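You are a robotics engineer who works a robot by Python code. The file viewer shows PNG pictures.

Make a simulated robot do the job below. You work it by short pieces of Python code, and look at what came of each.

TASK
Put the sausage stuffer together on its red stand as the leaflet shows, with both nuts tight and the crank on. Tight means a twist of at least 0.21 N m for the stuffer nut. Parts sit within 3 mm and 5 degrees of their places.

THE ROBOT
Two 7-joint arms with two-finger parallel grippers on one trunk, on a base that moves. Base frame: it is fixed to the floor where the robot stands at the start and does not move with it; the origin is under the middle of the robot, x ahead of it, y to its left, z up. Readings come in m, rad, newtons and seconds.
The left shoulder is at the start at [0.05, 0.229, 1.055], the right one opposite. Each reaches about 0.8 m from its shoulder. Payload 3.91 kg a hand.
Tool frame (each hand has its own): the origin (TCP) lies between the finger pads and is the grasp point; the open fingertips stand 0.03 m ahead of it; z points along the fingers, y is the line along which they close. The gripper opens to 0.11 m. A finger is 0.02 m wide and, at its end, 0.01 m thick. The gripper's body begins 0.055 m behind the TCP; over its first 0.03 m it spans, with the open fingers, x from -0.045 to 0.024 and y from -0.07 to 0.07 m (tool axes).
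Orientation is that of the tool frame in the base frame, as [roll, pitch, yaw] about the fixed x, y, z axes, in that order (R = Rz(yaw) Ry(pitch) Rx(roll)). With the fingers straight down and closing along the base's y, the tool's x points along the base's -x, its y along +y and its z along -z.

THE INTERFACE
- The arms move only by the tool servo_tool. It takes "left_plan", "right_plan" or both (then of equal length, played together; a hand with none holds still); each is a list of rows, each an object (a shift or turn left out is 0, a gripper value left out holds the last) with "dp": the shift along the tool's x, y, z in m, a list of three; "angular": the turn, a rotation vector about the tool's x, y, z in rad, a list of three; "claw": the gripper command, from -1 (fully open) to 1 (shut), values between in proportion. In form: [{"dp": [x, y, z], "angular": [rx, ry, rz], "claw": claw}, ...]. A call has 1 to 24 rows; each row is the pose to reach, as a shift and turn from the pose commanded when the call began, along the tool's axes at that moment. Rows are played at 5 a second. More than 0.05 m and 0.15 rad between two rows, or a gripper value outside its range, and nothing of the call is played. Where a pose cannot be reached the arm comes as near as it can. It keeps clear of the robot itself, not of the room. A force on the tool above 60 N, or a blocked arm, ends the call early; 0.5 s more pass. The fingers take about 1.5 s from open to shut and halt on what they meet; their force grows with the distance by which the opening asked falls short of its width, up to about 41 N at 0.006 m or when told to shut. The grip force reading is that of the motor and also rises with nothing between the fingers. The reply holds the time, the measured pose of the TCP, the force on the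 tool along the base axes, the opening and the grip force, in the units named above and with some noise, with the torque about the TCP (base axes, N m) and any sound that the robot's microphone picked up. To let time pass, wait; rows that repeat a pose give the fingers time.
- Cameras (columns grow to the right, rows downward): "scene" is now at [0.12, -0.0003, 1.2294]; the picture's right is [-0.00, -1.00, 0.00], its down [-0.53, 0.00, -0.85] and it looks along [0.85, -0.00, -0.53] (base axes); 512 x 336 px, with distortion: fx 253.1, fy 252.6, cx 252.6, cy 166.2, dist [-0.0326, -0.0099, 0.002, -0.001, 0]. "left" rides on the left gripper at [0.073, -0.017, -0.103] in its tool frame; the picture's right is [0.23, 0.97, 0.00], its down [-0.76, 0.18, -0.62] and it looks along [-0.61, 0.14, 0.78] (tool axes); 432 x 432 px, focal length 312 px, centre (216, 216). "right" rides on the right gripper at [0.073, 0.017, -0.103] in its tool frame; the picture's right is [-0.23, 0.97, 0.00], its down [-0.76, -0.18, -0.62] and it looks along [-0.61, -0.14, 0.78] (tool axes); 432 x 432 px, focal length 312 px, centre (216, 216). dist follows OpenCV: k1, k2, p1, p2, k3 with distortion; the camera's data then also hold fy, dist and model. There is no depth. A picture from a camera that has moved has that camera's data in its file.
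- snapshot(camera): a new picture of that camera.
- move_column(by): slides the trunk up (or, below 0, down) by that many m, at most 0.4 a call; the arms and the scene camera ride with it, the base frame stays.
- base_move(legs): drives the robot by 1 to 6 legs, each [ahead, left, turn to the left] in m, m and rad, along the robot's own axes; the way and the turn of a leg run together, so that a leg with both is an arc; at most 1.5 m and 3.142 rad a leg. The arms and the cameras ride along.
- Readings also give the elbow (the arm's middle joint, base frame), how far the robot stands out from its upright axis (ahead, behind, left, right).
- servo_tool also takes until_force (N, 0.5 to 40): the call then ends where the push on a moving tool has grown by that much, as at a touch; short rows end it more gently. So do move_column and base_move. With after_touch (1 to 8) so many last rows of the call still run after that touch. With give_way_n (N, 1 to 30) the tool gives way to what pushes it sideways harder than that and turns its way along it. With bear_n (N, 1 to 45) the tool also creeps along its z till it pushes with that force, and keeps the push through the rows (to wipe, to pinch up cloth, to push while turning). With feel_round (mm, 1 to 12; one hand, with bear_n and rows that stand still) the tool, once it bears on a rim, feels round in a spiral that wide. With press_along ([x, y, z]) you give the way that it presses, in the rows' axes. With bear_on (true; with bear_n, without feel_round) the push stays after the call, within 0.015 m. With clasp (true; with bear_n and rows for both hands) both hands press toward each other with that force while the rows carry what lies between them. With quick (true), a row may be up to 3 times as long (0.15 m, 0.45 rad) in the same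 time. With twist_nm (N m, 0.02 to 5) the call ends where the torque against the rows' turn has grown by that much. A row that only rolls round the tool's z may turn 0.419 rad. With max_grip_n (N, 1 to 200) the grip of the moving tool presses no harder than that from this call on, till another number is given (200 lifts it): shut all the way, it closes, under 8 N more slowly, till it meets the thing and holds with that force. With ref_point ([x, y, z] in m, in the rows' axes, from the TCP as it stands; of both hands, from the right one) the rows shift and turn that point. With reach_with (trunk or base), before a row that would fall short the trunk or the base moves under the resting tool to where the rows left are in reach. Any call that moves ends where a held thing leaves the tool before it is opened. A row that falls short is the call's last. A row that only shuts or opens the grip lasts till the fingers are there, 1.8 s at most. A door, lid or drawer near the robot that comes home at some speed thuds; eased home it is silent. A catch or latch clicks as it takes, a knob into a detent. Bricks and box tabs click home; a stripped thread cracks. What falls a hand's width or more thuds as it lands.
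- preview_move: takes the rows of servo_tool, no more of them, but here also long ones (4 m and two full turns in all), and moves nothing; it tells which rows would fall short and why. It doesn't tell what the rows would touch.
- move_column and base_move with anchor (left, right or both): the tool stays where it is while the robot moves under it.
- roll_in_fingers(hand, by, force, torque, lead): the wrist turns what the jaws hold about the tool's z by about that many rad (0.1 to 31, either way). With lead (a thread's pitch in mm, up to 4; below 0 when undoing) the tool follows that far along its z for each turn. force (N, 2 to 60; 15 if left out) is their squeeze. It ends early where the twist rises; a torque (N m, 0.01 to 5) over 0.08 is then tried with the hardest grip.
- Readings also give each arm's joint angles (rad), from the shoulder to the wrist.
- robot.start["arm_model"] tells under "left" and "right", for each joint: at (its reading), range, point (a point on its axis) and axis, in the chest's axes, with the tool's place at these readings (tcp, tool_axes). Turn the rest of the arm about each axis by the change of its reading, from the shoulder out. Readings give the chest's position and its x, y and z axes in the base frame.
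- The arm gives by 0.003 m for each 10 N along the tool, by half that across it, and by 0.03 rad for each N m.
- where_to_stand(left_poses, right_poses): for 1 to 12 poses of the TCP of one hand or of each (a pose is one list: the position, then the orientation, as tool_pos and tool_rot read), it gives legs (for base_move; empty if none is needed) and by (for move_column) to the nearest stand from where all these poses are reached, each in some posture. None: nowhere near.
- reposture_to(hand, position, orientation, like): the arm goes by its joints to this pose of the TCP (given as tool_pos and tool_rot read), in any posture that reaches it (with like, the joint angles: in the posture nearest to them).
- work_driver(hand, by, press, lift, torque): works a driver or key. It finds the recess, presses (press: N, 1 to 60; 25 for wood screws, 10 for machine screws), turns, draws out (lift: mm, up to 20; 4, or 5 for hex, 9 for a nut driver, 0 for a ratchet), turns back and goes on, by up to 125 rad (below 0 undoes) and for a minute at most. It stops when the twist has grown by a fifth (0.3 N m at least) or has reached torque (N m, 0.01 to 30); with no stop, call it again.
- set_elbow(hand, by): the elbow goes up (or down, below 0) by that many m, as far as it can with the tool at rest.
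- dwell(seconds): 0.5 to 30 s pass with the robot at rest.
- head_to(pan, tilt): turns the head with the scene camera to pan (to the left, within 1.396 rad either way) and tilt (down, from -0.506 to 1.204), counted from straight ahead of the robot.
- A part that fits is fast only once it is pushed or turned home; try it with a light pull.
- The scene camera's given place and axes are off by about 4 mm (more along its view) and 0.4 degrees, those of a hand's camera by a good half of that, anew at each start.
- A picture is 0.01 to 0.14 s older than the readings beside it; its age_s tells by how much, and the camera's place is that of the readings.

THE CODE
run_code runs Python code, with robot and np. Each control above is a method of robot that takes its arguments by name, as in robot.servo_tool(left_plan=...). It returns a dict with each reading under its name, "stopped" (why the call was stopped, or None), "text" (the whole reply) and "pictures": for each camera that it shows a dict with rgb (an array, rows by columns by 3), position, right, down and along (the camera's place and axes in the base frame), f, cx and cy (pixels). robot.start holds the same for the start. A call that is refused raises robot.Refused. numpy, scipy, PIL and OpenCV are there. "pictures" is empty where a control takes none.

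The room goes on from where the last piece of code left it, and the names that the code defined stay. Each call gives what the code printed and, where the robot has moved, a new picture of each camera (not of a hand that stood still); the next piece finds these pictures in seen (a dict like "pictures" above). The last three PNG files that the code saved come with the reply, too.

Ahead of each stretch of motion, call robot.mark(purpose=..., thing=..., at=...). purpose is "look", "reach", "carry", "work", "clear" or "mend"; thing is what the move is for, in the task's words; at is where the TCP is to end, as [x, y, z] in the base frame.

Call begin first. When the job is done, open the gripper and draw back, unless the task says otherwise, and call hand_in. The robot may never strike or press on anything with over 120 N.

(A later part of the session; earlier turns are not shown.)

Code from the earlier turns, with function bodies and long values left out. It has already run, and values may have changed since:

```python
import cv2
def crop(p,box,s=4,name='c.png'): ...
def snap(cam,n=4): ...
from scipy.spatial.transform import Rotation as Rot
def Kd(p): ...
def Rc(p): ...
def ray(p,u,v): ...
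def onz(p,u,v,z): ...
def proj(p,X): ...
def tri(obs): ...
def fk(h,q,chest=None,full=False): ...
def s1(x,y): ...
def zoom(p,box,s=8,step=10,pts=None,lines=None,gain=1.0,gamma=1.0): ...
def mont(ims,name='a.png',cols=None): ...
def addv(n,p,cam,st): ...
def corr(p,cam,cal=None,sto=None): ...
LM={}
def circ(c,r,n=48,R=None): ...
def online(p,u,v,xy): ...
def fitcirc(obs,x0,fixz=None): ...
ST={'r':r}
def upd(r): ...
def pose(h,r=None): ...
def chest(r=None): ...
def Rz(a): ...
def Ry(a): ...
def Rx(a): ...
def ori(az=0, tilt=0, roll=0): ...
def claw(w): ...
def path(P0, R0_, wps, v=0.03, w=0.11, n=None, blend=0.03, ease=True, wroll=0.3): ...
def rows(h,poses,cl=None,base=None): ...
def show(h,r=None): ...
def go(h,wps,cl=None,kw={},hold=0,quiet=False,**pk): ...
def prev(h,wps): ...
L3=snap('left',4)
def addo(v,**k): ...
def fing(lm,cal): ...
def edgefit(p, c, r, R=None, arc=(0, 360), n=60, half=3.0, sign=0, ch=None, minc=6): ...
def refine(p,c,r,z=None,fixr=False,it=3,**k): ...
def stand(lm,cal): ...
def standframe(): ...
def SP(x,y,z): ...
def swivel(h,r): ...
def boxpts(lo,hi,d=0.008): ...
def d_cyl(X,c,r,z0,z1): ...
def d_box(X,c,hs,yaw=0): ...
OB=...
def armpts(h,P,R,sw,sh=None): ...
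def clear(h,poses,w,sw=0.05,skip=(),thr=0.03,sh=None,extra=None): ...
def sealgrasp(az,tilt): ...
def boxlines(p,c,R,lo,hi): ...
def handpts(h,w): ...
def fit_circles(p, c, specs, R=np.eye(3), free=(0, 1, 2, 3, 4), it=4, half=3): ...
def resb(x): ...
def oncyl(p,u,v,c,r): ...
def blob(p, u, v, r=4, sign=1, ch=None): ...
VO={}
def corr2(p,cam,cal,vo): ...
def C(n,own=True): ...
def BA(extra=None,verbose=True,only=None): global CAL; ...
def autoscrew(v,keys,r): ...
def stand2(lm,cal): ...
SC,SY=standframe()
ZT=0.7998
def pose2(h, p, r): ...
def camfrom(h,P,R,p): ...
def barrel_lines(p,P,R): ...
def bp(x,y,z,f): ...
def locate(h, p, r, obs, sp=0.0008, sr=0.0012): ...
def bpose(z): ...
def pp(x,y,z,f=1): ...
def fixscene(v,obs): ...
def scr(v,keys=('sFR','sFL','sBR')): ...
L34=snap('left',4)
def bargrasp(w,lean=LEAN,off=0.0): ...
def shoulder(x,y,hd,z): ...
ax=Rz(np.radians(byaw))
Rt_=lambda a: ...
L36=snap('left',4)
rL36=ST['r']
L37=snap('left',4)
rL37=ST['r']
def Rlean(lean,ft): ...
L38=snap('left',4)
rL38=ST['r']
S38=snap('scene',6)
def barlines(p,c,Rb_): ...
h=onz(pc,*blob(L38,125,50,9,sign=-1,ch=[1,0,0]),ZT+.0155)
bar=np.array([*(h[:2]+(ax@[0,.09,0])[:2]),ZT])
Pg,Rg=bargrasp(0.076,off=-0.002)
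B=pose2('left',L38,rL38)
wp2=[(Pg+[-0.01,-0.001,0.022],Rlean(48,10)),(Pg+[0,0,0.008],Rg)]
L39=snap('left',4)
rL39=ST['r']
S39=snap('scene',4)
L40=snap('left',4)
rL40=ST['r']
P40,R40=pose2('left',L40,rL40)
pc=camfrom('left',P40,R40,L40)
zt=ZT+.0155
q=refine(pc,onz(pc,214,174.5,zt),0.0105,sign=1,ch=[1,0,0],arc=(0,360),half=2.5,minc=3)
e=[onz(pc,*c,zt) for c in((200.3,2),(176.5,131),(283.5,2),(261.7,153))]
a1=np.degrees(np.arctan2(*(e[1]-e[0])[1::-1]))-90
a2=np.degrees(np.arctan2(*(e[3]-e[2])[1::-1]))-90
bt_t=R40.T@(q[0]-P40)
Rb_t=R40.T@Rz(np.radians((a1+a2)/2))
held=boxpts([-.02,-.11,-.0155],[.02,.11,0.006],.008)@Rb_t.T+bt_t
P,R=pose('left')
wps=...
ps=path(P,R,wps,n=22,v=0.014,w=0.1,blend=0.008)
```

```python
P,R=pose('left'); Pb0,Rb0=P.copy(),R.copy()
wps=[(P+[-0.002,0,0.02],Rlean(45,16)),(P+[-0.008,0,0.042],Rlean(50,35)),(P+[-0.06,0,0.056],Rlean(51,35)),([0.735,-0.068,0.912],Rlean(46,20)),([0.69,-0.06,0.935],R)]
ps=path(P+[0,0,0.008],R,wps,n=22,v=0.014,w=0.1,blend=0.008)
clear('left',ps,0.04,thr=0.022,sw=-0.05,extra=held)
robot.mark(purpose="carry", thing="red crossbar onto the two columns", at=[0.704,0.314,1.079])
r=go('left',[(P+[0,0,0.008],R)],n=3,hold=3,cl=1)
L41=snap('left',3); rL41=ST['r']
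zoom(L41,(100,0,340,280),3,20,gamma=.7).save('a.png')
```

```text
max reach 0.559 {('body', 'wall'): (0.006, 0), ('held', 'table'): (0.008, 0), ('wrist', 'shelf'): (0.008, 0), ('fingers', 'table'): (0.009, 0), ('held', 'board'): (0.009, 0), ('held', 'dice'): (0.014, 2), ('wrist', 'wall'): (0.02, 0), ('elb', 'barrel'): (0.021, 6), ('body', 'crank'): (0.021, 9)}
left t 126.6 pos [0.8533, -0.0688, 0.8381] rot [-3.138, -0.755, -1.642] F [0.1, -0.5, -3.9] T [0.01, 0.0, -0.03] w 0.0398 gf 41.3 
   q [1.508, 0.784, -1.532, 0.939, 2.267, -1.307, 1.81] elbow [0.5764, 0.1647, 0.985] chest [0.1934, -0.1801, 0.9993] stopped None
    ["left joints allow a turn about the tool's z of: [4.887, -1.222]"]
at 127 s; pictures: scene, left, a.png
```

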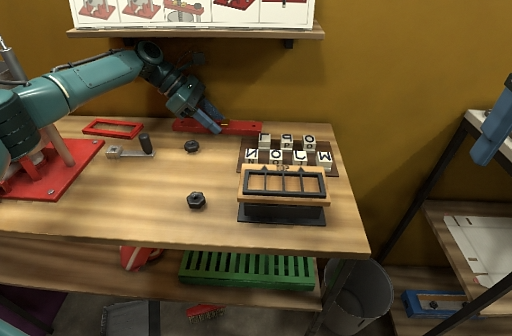

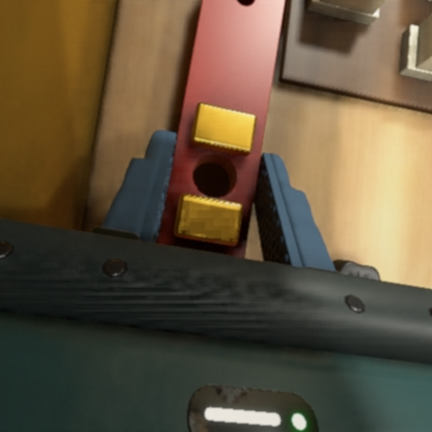

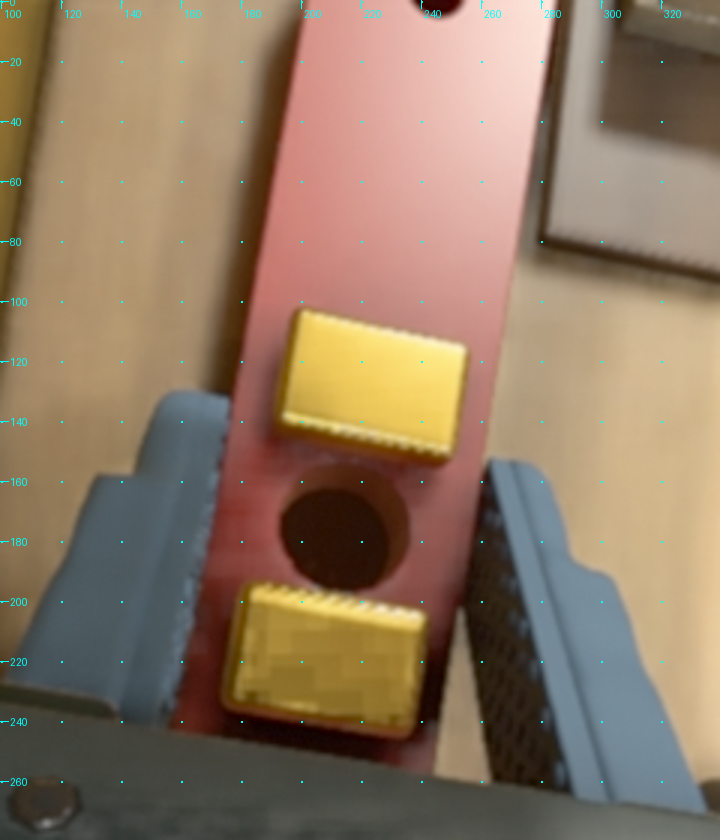

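```python
ps=path(*pose('left'),wps,n=22,v=0.014,w=0.1,blend=0.008)
r=upd(robot.servo_tool(left_plan=rows('left',ps,1))); show('left')
if r['stopped'] is None and r['left_width']>0.038:
    r=upd(robot.move_column(by=0.24)); show('left')
L42=snap('left',3); rL42=ST['r']; addv('L42',L42,'left',3); S42=snap('scene',4); addv('S42',S42,'scene',3)
def barpose(x,y,zb,yaw=None):
    R=Rz(SY if yaw is None else yaw)@Rb_t.T; return np.array([x,y,zb+.0155])-R@bt_t,R
wps=[barpose(0.695,0.10,1.145),barpose(SC[0],SC[1],1.14),barpose(SC[0],SC[1],1.122)]
clear('left',path(*pose('left'),wps,v=0.025),0.04,thr=0.04,extra=held); prev('left',wps+[barpose(SC[0],SC[1],1.049)])
```

```text
left t 131.4 pos [0.6914, -0.0614, 0.9337] rot [-3.136, -0.759, -1.637] F [-0.1, -0.4, -4.4] T [0.06, 0.0, 0.0] w 0.0398 gf 40.5 
   q [1.662, 1.251, -1.442, 1.822, 2.196, -1.23, 2.311] elbow [0.489, 0.2766, 1.0099] chest [0.1936, -0.1806, 0.9982] stopped None
    ["left joints allow a turn about the tool's z of: [5.411, -0.698]"]
left t 134.9 pos [0.6922, -0.0595, 1.1739] rot [-3.135, -0.759, -1.637] F [-0.8, 0.2, -4.5] T [0.04, 0.02, -0.01] w 0.0398 gf 40.9 
   q [1.681, 1.251, -1.468, 1.819, 2.199, -1.225, 2.304] elbow [0.4901, 0.2785, 1.2522] chest [0.1936, -0.1803, 1.2375] stopped None
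max reach 0.585 {('held', 'rod'): (0.012, 19), ('fingers', 'rod'): (0.017, 19), ('body', 'shelf'): (0.036, 0)}
every row is in reach
at 135 s; pictures: scene, right, left
```

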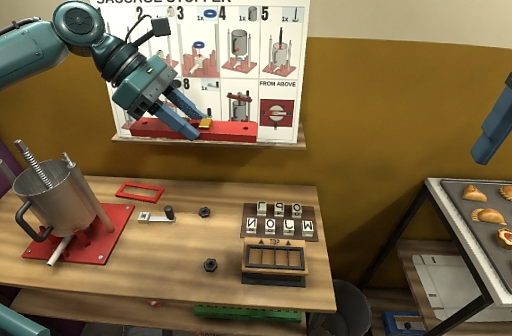

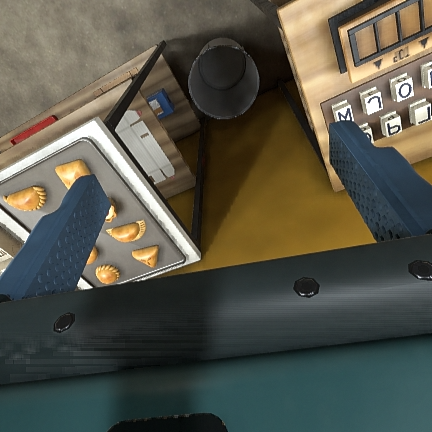

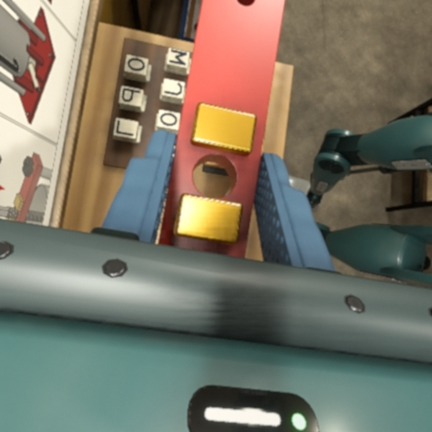

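```python
r=go('left',wps,v=0.025,cl=1,hold=1)
r=upd(robot.head_to(pan=1.0,tilt=0.62))
L43=snap('left',6); rL43=ST['r']; addv('L43',L43,'left',3); S43=snap('scene',6); addv('S43',S43,'scene',3)
P,R=pose2('left',L43,rL43); pc=camfrom('left',P,R,L43); print(P+R@bt_t,(R@Rb_t))
zoom(L43,(0,0,432,280),3,20,gamma=.8,pts=proj(pc,[LM[k] for k in('sFR','sBR','studR','crank')]+[SP(0,0,1.109)]),lines=[proj(pc,circ([.7036,.2992,1.012],.06))]).save('a.png')
u,v=proj(C('S43'),SP(0,0,1.08))[0]
zoom(S43,(u-70,v-60,u+70,v+50),9,gamma=.8).save('b.png')
```

```text
left t 140.1 pos [0.7024, 0.3119, 1.1544] rot [-3.134, -0.758, -1.611] F [0.5, 1.0, -4.5] T [0.02, 0.01, 0.03] w 0.0398 gf 40.7 
   q [1.562, 1.424, -1.321, 0.756, 2.138, -1.997, 1.34] elbow [0.4439, 0.3044, 1.248] chest [0.1941, -0.1797, 1.2418] stopped None
    ["left joints allow a turn about the tool's z of: [4.363, -1.571]"]
[0.7017 0.2988 1.139 ] [[ 0.9995  0.031  -0.0006]
 [-0.031   0.9995  0.0002]
 [ 0.0006 -0.0002  1.    ]]
at 142 s; pictures: scene, left, a.png, b.png
```

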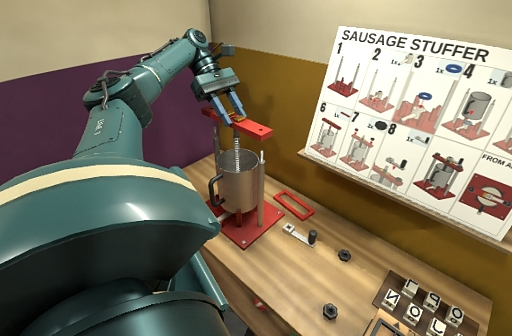

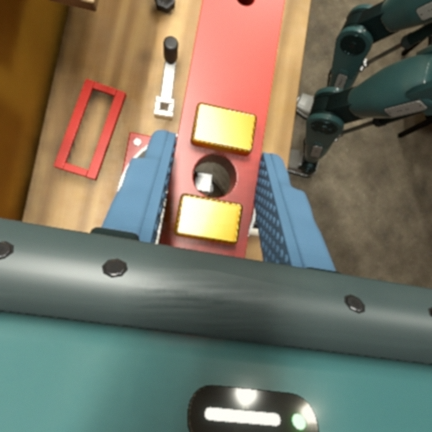

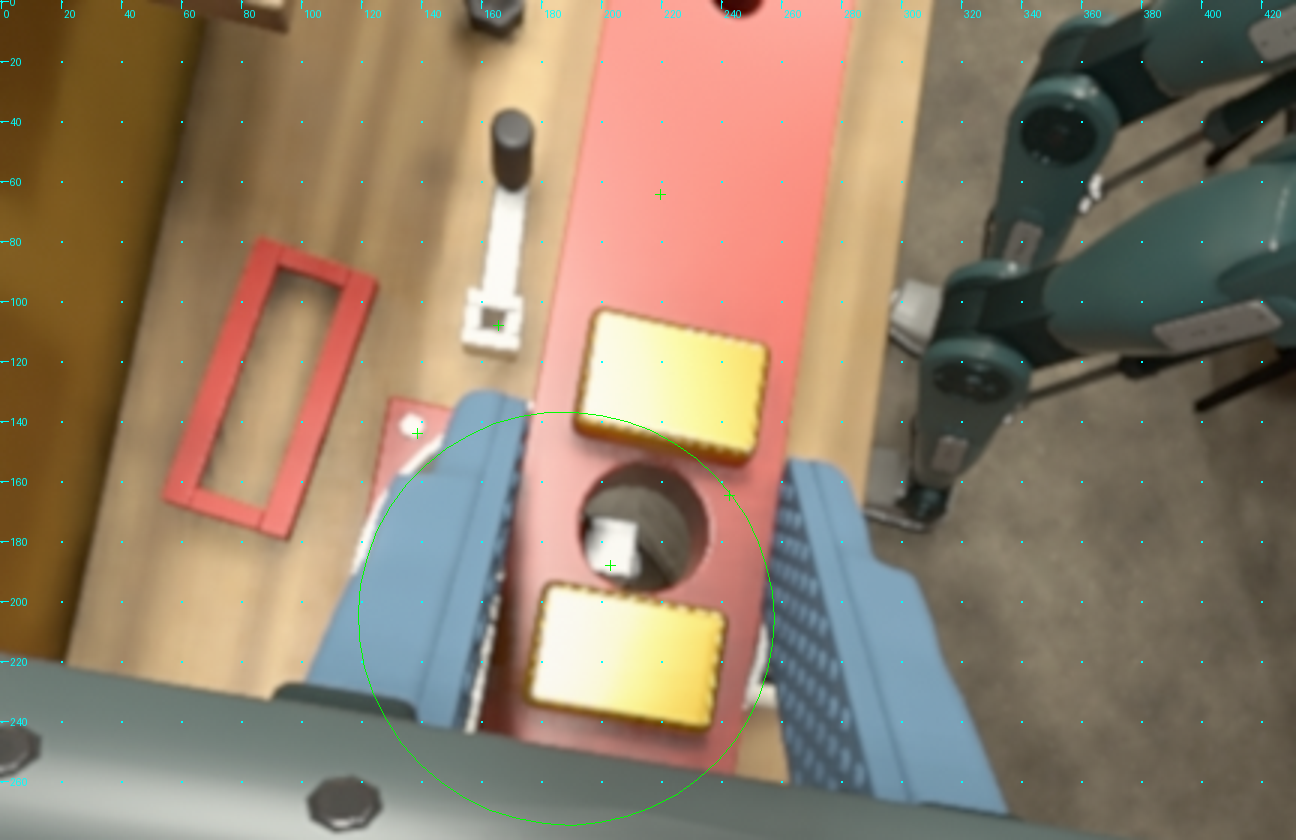

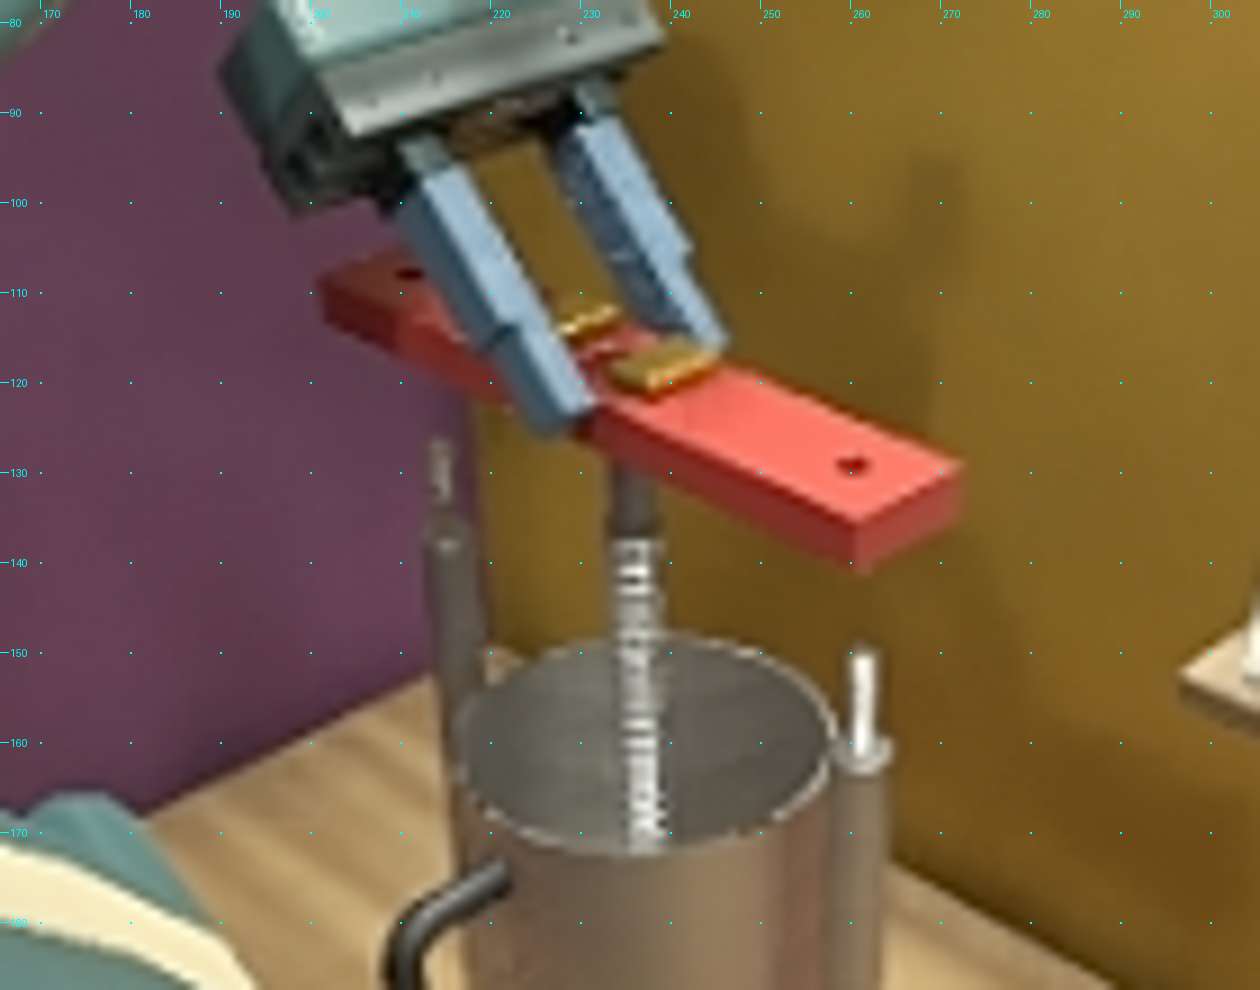

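```python
ob=[('sBR',(136.9,141.0)),('crank',(164,105.7))]
Pt,Rt=locate('left',L43,rL43,ob,sp=0.0015,sr=0.002); pc=camfrom('left',Pt,Rt,L43)
b=Pt+Rt@bt_t; Rb=Rt@Rb_t; print('bar top centre',b,'yaw',np.degrees(np.arctan2(Rb[1,0],Rb[0,0])),Rb[:,2])
print('rod',onz(pc,203.7,181.7,1.109))
rimpts=[(133.5,156.5),(140,150),(146,144.5),(128,165),(123,176),(118.5,188),(253.5,212),(252,222),(248.5,233)]
print('rim',[np.round(np.hypot(*(onz(pc,u,v,1.012)[:2]-[.7036,.2992])),4) for u,v in rimpts])
fixscene('S43',[('studL',(214.6,126.8)),('studR',(261.3,150)),('shR',(261.4,161))]+scr('S43',('sFR',)))
ps_=C('S43'); print('scene holes',onz(ps_,260.2,129.1,b[2]),onz(ps_,211.3,107.8,b[2]),'model',b+Rb@[0,-.09,0],b+Rb@[0,.09,0],LM['studR'],LM['studL'])
mont([zoom(L43,(185,145,245,205),12,gamma=.8),zoom(L43,(115,90,185,195),7,gamma=.8)],'a.png')
zoom(S43,(195,95,280,170),12,gamma=.8,lines=barlines(ps_,b-Rb@[0,0,.0155],Rb)).save('b.png')
```

```text
locate [-0.0022  0.0023 -0.0008  0.0016  0.0015 -0.0002] [ 0.1  0.5  0.2 -0.1]
bar top centre [0.6995 0.3011 1.1381] yaw -1.7915043295734192 [ 0.0009 -0.0013  1.    ]
rod [0.7015 0.2991 1.109 ]
rim [np.float64(0.0598), np.float64(0.0599), np.float64(0.0605), np.float64(0.0592), np.float64(0.0587), np.float64(0.0593), np.float64(0.0587), np.float64(0.0593), np.float64(0.0599)]
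scene fix [-0.0002  0.     -0.0001 -0.0003  0.0002  0.0005] [-0.3  0.2  0.2 -0.1 -0.1  0.   0.1 -0. ]
scene holes [0.6985 0.2135 1.1381] [0.7061 0.3952 1.1381] model [0.6967 0.2112 1.138 ] [0.7023 0.3911 1.1382] [0.7011 0.2102 1.0816] [0.7062 0.3903 1.0817]
at 142 s; pictures: a.png, b.png
```

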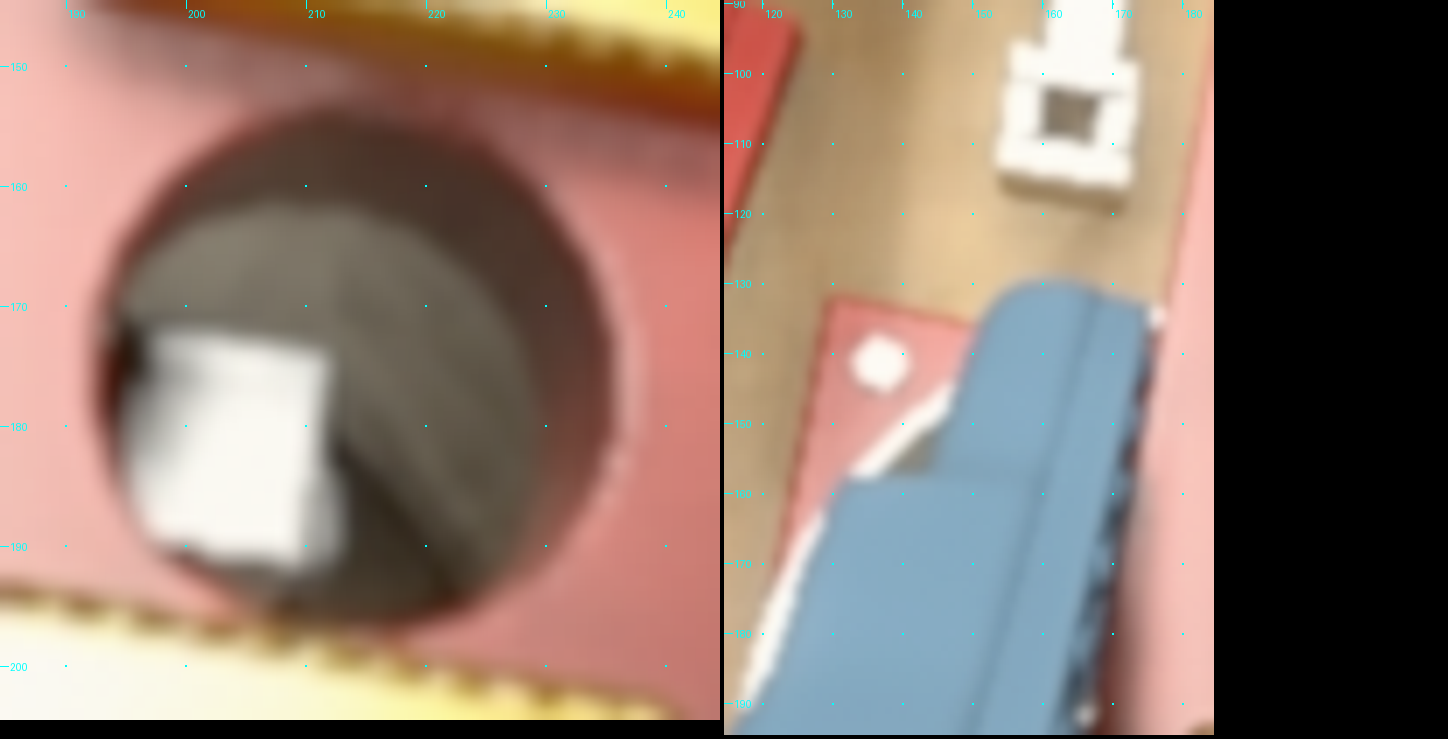

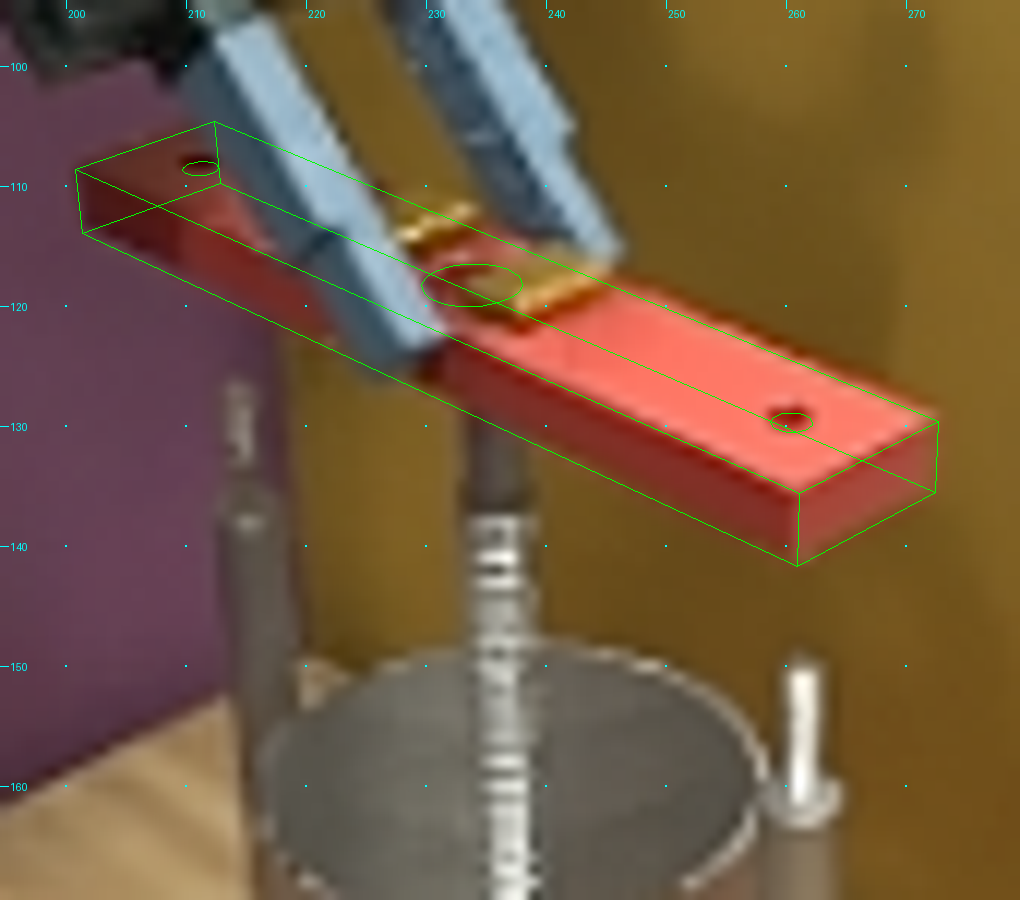

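```python
ps=[barpose(0.7034,0.3000,z) for z in (1.1205,1.117,1.113,1.109,1.105,1.101,1.097,1.093,1.0905,1.0905)]
ps[0]=((ps[0][0]+Pt)/2,ps[0][1])
r=upd(robot.servo_tool(left_plan=rows('left',ps,1,base=(Pt,Rt)),until_force=4)); show('left')
L44=snap('left',6); rL44=ST['r']; addv('L44',L44,'left',3); S44=snap('scene',8); addv('S44',S44,'scene',3)
mont([zoom(L44,(180,145,245,210),10,gamma=.8),zoom(L44,(95,70,185,200),6,gamma=.8)],'a.png')
zoom(S44,(195,105,280,175),13,gamma=.8).save('b.png')
```

```text
left t 143.7 pos [0.7064, 0.3119, 1.1229] rot [-3.137, -0.756, -1.601] F [0.0, 0.3, -3.5] T [0.03, 0.0, -0.01] w 0.0398 gf 41.2 
   q [1.468, 1.424, -1.342, 0.754, 2.19, -1.922, 1.29] elbow [0.444, 0.305, 1.2392] chest [0.1942, -0.1797, 1.2418] stopped None
    ["left joints allow a turn about the tool's z of: [4.189, -1.745]"]
at 144 s; pictures: scene, left, a.png, b.png
```

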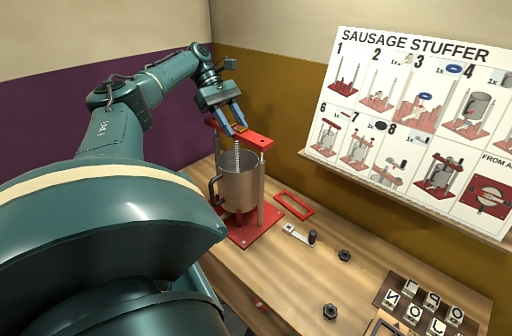

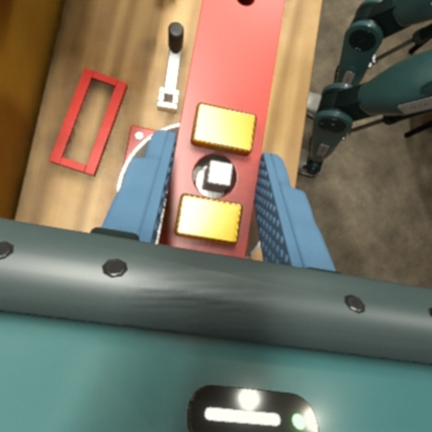

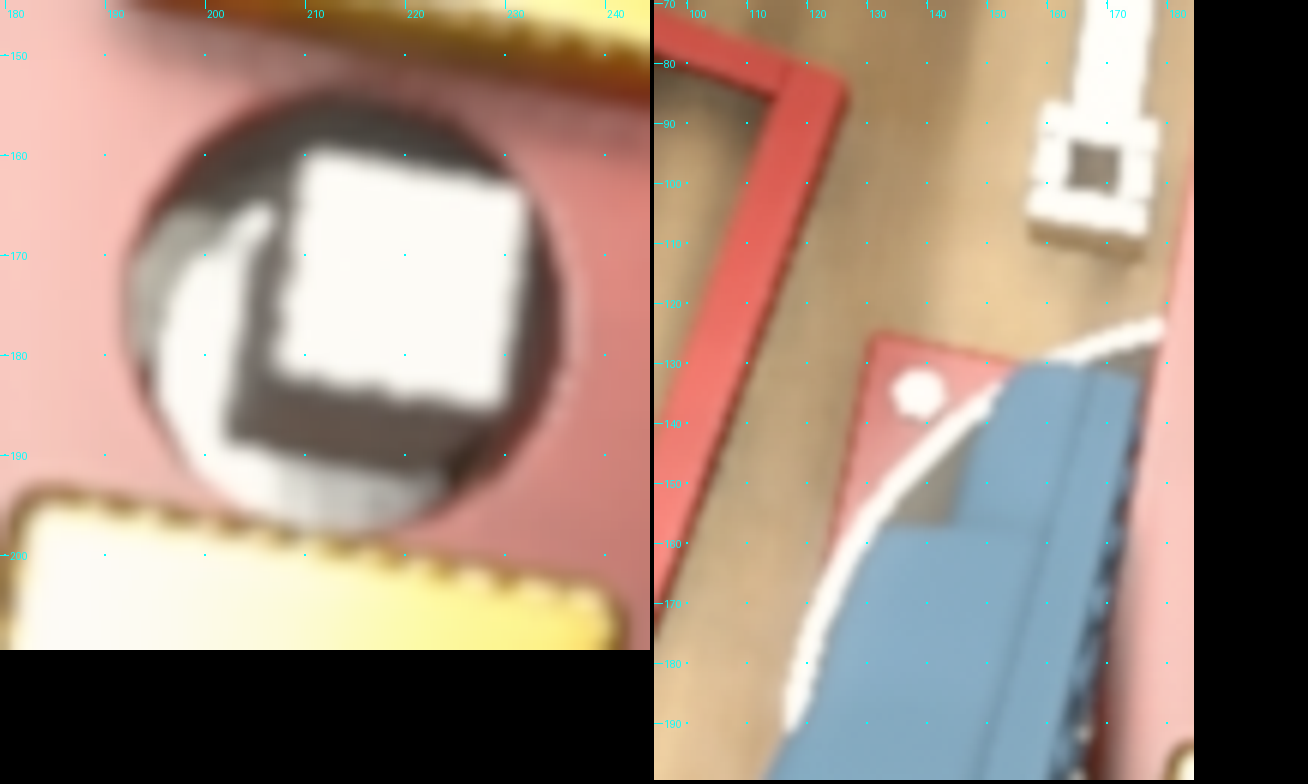

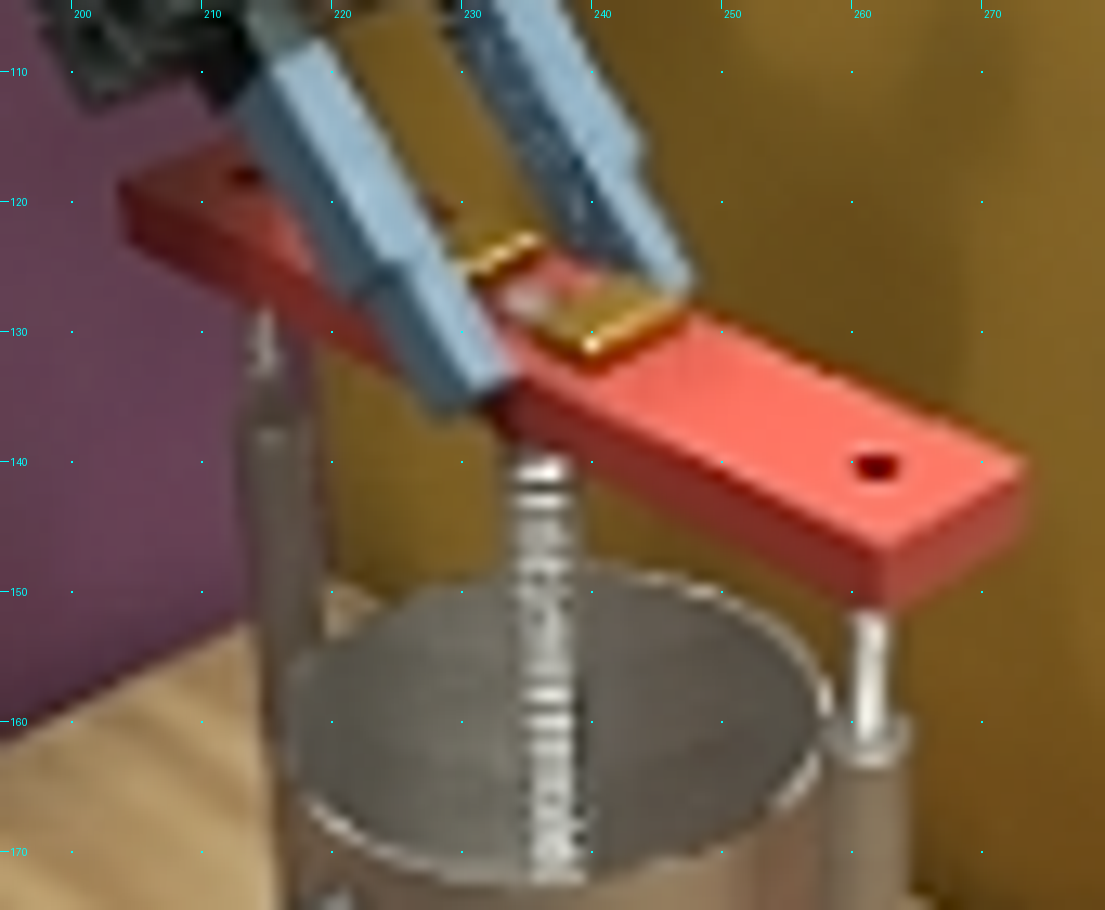

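```python
ob=[('sBR',(138.6,135.0)),('crank',(167.9,97.5))]
Pt,Rt=locate('left',L44,rL44,ob,sp=0.0015,sr=0.002); pc=camfrom('left',Pt,Rt,L44)
b=Pt+Rt@bt_t; Rb=Rt@Rb_t; print('bar top centre',b,'yaw',np.degrees(np.arctan2(Rb[1,0],Rb[0,0])),Rb[:,2])
Q=np.array([onz(pc,*c,1.109) for c in [(209.8,159.3),(232.3,163.2),(229.5,185.5),(206.7,182)]]); D=np.roll(Q,-1,0)-Q; print('rod',Q.mean(0),np.linalg.norm(D,axis=1),np.degrees(np.arctan2(D[:,1],D[:,0])))
print('hole',onz(pc,214,175.3,b[2]))
rimpts=[(118,188),(120,176),(125,164),(133,152),(143,141),(150,135.7),(165,128.2),(177,124)]
print('rim',[np.round(np.hypot(*(onz(pc,u,v,1.012)[:2]-[.7036,.2992])),4) for u,v in rimpts])
VO['S44']=VO['S43']; ps_=C('S44'); print('scene holes obs (261.9,140.3),(213.6,118)','model',proj(ps_,[b+Rb@[0,-.09,0],b+Rb@[0,.09,0]]),'above studs',proj(ps_,[[*LM[k][:2],b[2]] for k in('studR','studL')]),proj(ps_,[LM['studR'],LM['studL'],LM['shR']]))
g=S44['rgb'].astype(float).mean(2)
for v in (153,156,159): w=np.clip(g[v,257:267]-g[v,257:267].min()-30,0,None); print(v,(np.arange(257,267)@w)/w.sum())
```

```text
locate [-0.0013  0.0015 -0.0004  0.0009  0.0008 -0.0001] [-0.   0.4  0.2 -0.1]
bar top centre [0.7041 0.3    1.1065] yaw -1.3310640913920482 [ 0.0017 -0.002   1.    ]
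rod [0.7023 0.2988 1.109 ] [0.0106 0.0106 0.0107 0.0107] [-179.7575   90.5558    0.7438  -89.6862]
hole [0.7044 0.3    1.1065]
rim [np.float64(0.0588), np.float64(0.0593), np.float64(0.0593), np.float64(0.0591), np.float64(0.0594), np.float64(0.0594), np.float64(0.0592), np.float64(0.0597)]
scene holes obs (261.9,140.3),(213.6,118) model [[262.0846 140.9464]
 [213.6382 118.8637]] above studs [[261.7678 141.0067]
 [213.5803 118.8927]] [[261.5595 149.8747]
 [214.3477 126.9216]
 [261.2891 160.9841]]
153 261.6840579710145
156 261.1172106824926
159 260.622
at 144 s; pictures: none, as the robot has not moved
```

```python
seq=[(0.7030,0.2994,1.0905),(0.7029,0.2993,1.089),(0.7029,0.2993,1.087),(0.7029,0.2993,1.085),(0.7035,0.3002,1.0845),(0.7036,0.3003,1.0838)]+[(0.7036,0.3003,z) for z in (1.0825,1.081,1.0795,1.078,1.076,1.073,1.070,1.066,1.062)]
r=upd(robot.servo_tool(left_plan=rows('left',[barpose(*s) for s in seq],1,base=(Pt,Rt)),until_force=5)); show('left')
L45=snap('left',6); rL45=ST['r']; addv('L45',L45,'left',3); S45=snap('scene',8); addv('S45',S45,'scene',3)
P,R=pose2('left',L45,rL45); print('bar bottom',P+R@bt_t-[0,0,.0155])
zoom(L45,(90,0,300,260),4,20,gamma=.8).save('a.png')
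zoom(S45,(195,105,280,175),13,gamma=.8).save('b.png')
```

```text
left t 147.2 pos [0.7072, 0.3118, 1.0924] rot [-3.135, -0.755, -1.61] F [-0.8, -0.7, -3.5] T [0.0, 0.01, 0.0] w 0.0398 gf 40.9 
   q [1.381, 1.424, -1.363, 0.757, 2.241, -1.862, 1.23] elbow [0.4433, 0.3038, 1.2375] chest [0.1941, -0.1797, 1.2418] stopped None
    ["left joints allow a turn about the tool's z of: [4.189, -1.745]"]
bar bottom [0.7063 0.2979 1.0618]
at 147 s; pictures: scene, left, a.png, b.png
```

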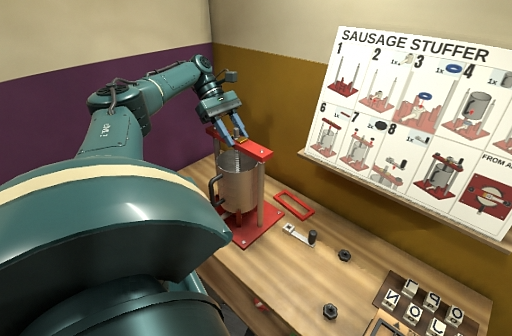

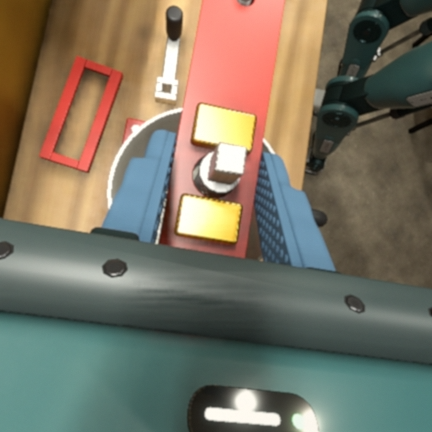

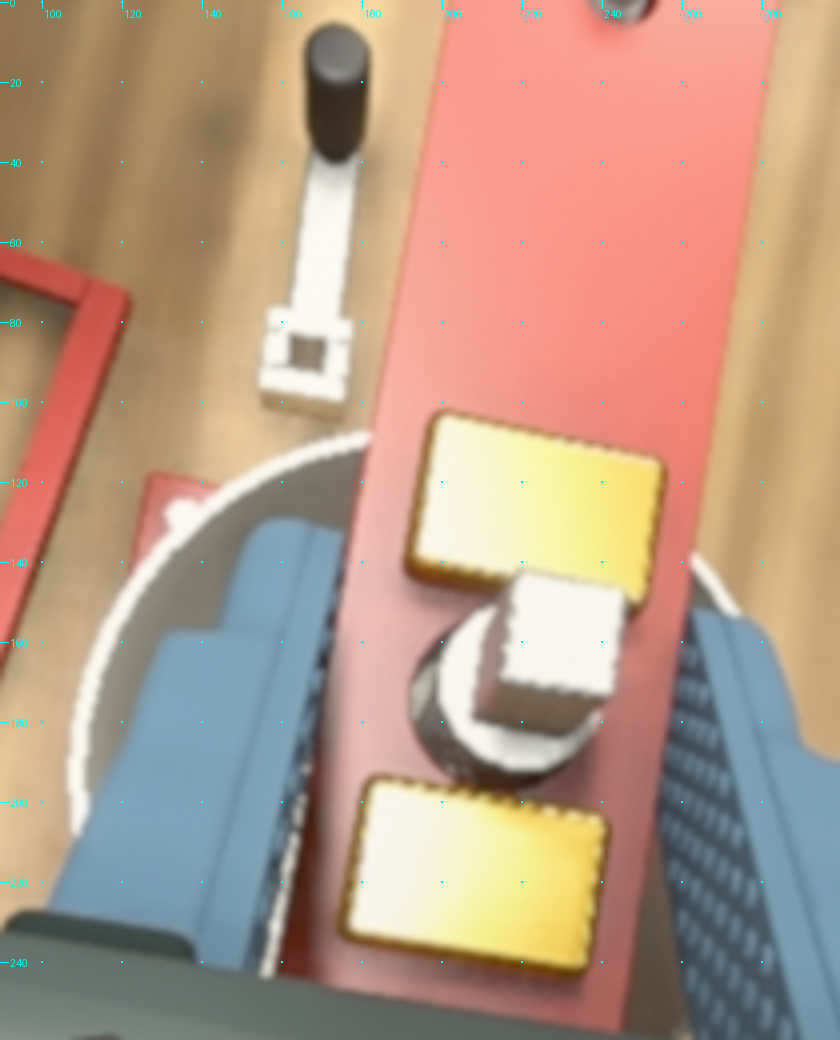

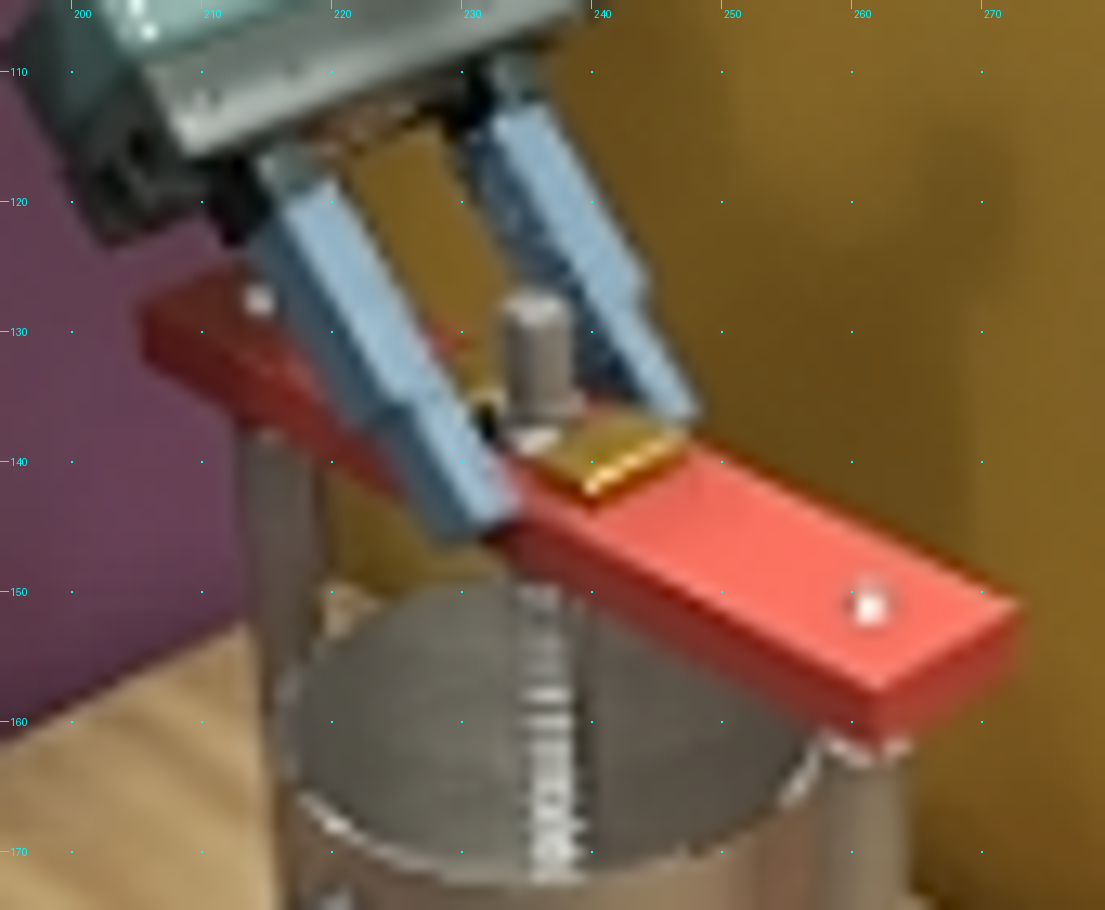

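```python
P,R=pose('left')
ps=[(P+[-0.0003,0.0003,-dz],R) for dz in (0.003,0.006,0.008,0.010,0.012,0.014,0.016,0.018,0.02)]; ps.append((ps[-1][0]+[0,0,-0.001],R))
r=upd(robot.servo_tool(left_plan=rows('left',ps,1),until_force=6,after_touch=1)); show('left')
L46=snap('left',6); rL46=ST['r']; addv('L46',L46,'left',3); S46=snap('scene',8); addv('S46',S46,'scene',3)
P,R=pose2('left',L46,rL46); print('bar bottom',P+R@bt_t-[0,0,.0155])
VO['S46']=VO['S43']
zoom(S46,(195,110,280,180),13,gamma=.8,lines=barlines(C('S46'),SP(0,0,1.0488),Rz(SY))[:12]).save('b.png')
```

```text
left t 149.7 pos [0.7057, 0.3117, 1.0815] rot [-3.132, -0.759, -1.615] F [0.9, -1.0, -0.3] T [0.02, -0.02, -0.02] w 0.0398 gf 40.7 
   q [1.34, 1.421, -1.367, 0.747, 2.265, -1.838, 1.201] elbow [0.4429, 0.3019, 1.2319] chest [0.1939, -0.1799, 1.2418] stopped None
    ["left joints allow a turn about the tool's z of: [4.189, -1.745]", 'a touch in row 9; it went on from row 10']
bar bottom [0.7048 0.2978 1.0503]
at 150 s; pictures: scene, left, b.png
```

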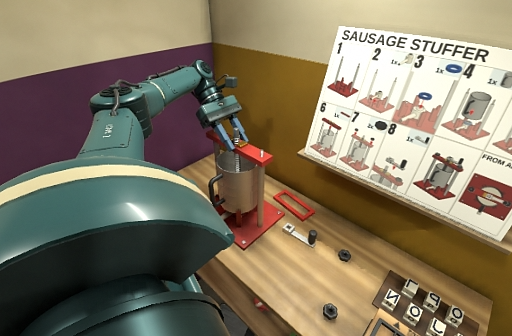

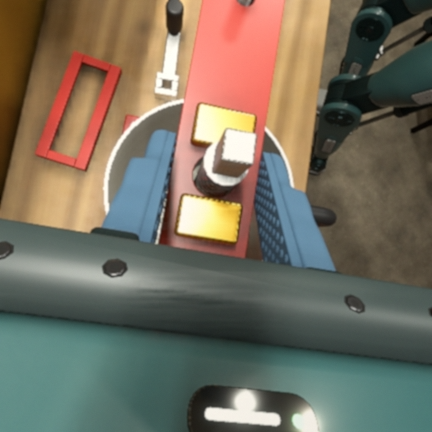

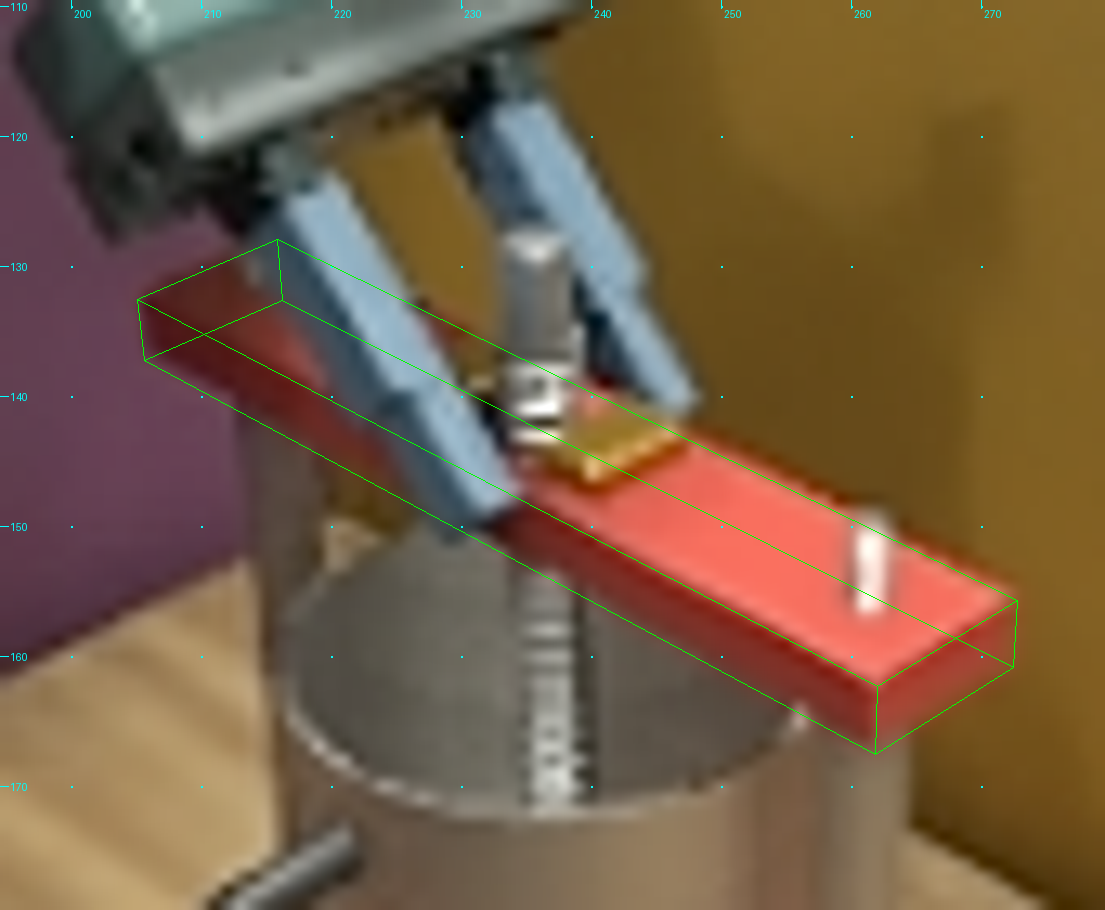

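```python
def hexfit(p,c,rad=0.017):
    # outline of the nut's top in the plane z=c[2]; sixth harmonic gives the corners
    g=p['rgb'].astype(np.float32); g=g[...,0]-g[...,2]+0.3*g[...,0]
    a=np.radians(np.arange(0,360,5)); rs=np.arange(0.011,0.026,0.0002); out=[]
    for t in a:
        x=proj(p,np.array(c)+rs[:,None]*[np.cos(t),np.sin(t),0]).astype(np.float32); s=cv2.remap(g,x[None,:,0],x[None,:,1],cv2.INTER_LINEAR)[0]
        d=np.gradient(s); out.append(rs[d.argmax()])
    out=np.array(out); h=np.mean((out-out.mean())*np.exp(6j*a)); h1=2*np.mean(out*np.exp(1j*a))
    return 'r %.4f amp %.4f corner at %.1f off (%.4f,%.4f)'%(out.mean(),2*abs(h),np.degrees(np.angle(h))/6%60,h1.real,h1.imag)
p37=camfrom('left',*pose2('left',L37,rL37),L37); p36=camfrom('left',*pose2('left',L36,rL36),L36)
print('nut1',onz(p37,141.8,63.6,0.817),hexfit(p37,onz(p37,141.8,63.6,0.817)),hexfit(C('R20'),LM['nut1']),hexfit(C('R21'),LM['nut1']))
print('nut2',hexfit(C('R20'),LM['nut2']),hexfit(C('L3'),LM['nut2']),hexfit(C('L5'),LM['nut2']))
mont([zoom(L34,(0,60,75,145),9,gamma=.8),zoom(L3,(138,125,195,180),12,gamma=.55)],'a.png')
mont([zoom(S38,(178,185,215,215),20,gamma=.6),zoom(S39,(175,132,208,160),20,gamma=.6)],'b.png')
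```

```text
nut1 [ 0.6135 -0.0735  0.817 ] r 0.0160 amp 0.0009 corner at 28.2 off (-0.0000,0.0010) r 0.0167 amp 0.0007 corner at 25.9 off (-0.0011,-0.0004) r 0.0168 amp 0.0007 corner at 26.9 off (-0.0014,-0.0007)
nut2 r 0.0176 amp 0.0004 corner at 50.1 off (-0.0025,0.0002) r 0.0175 amp 0.0003 corner at 45.4 off (-0.0043,0.0013) r 0.0166 amp 0.0018 corner at 2.6 off (-0.0024,0.0008)
at 150 s; pictures: a.png, b.png
```

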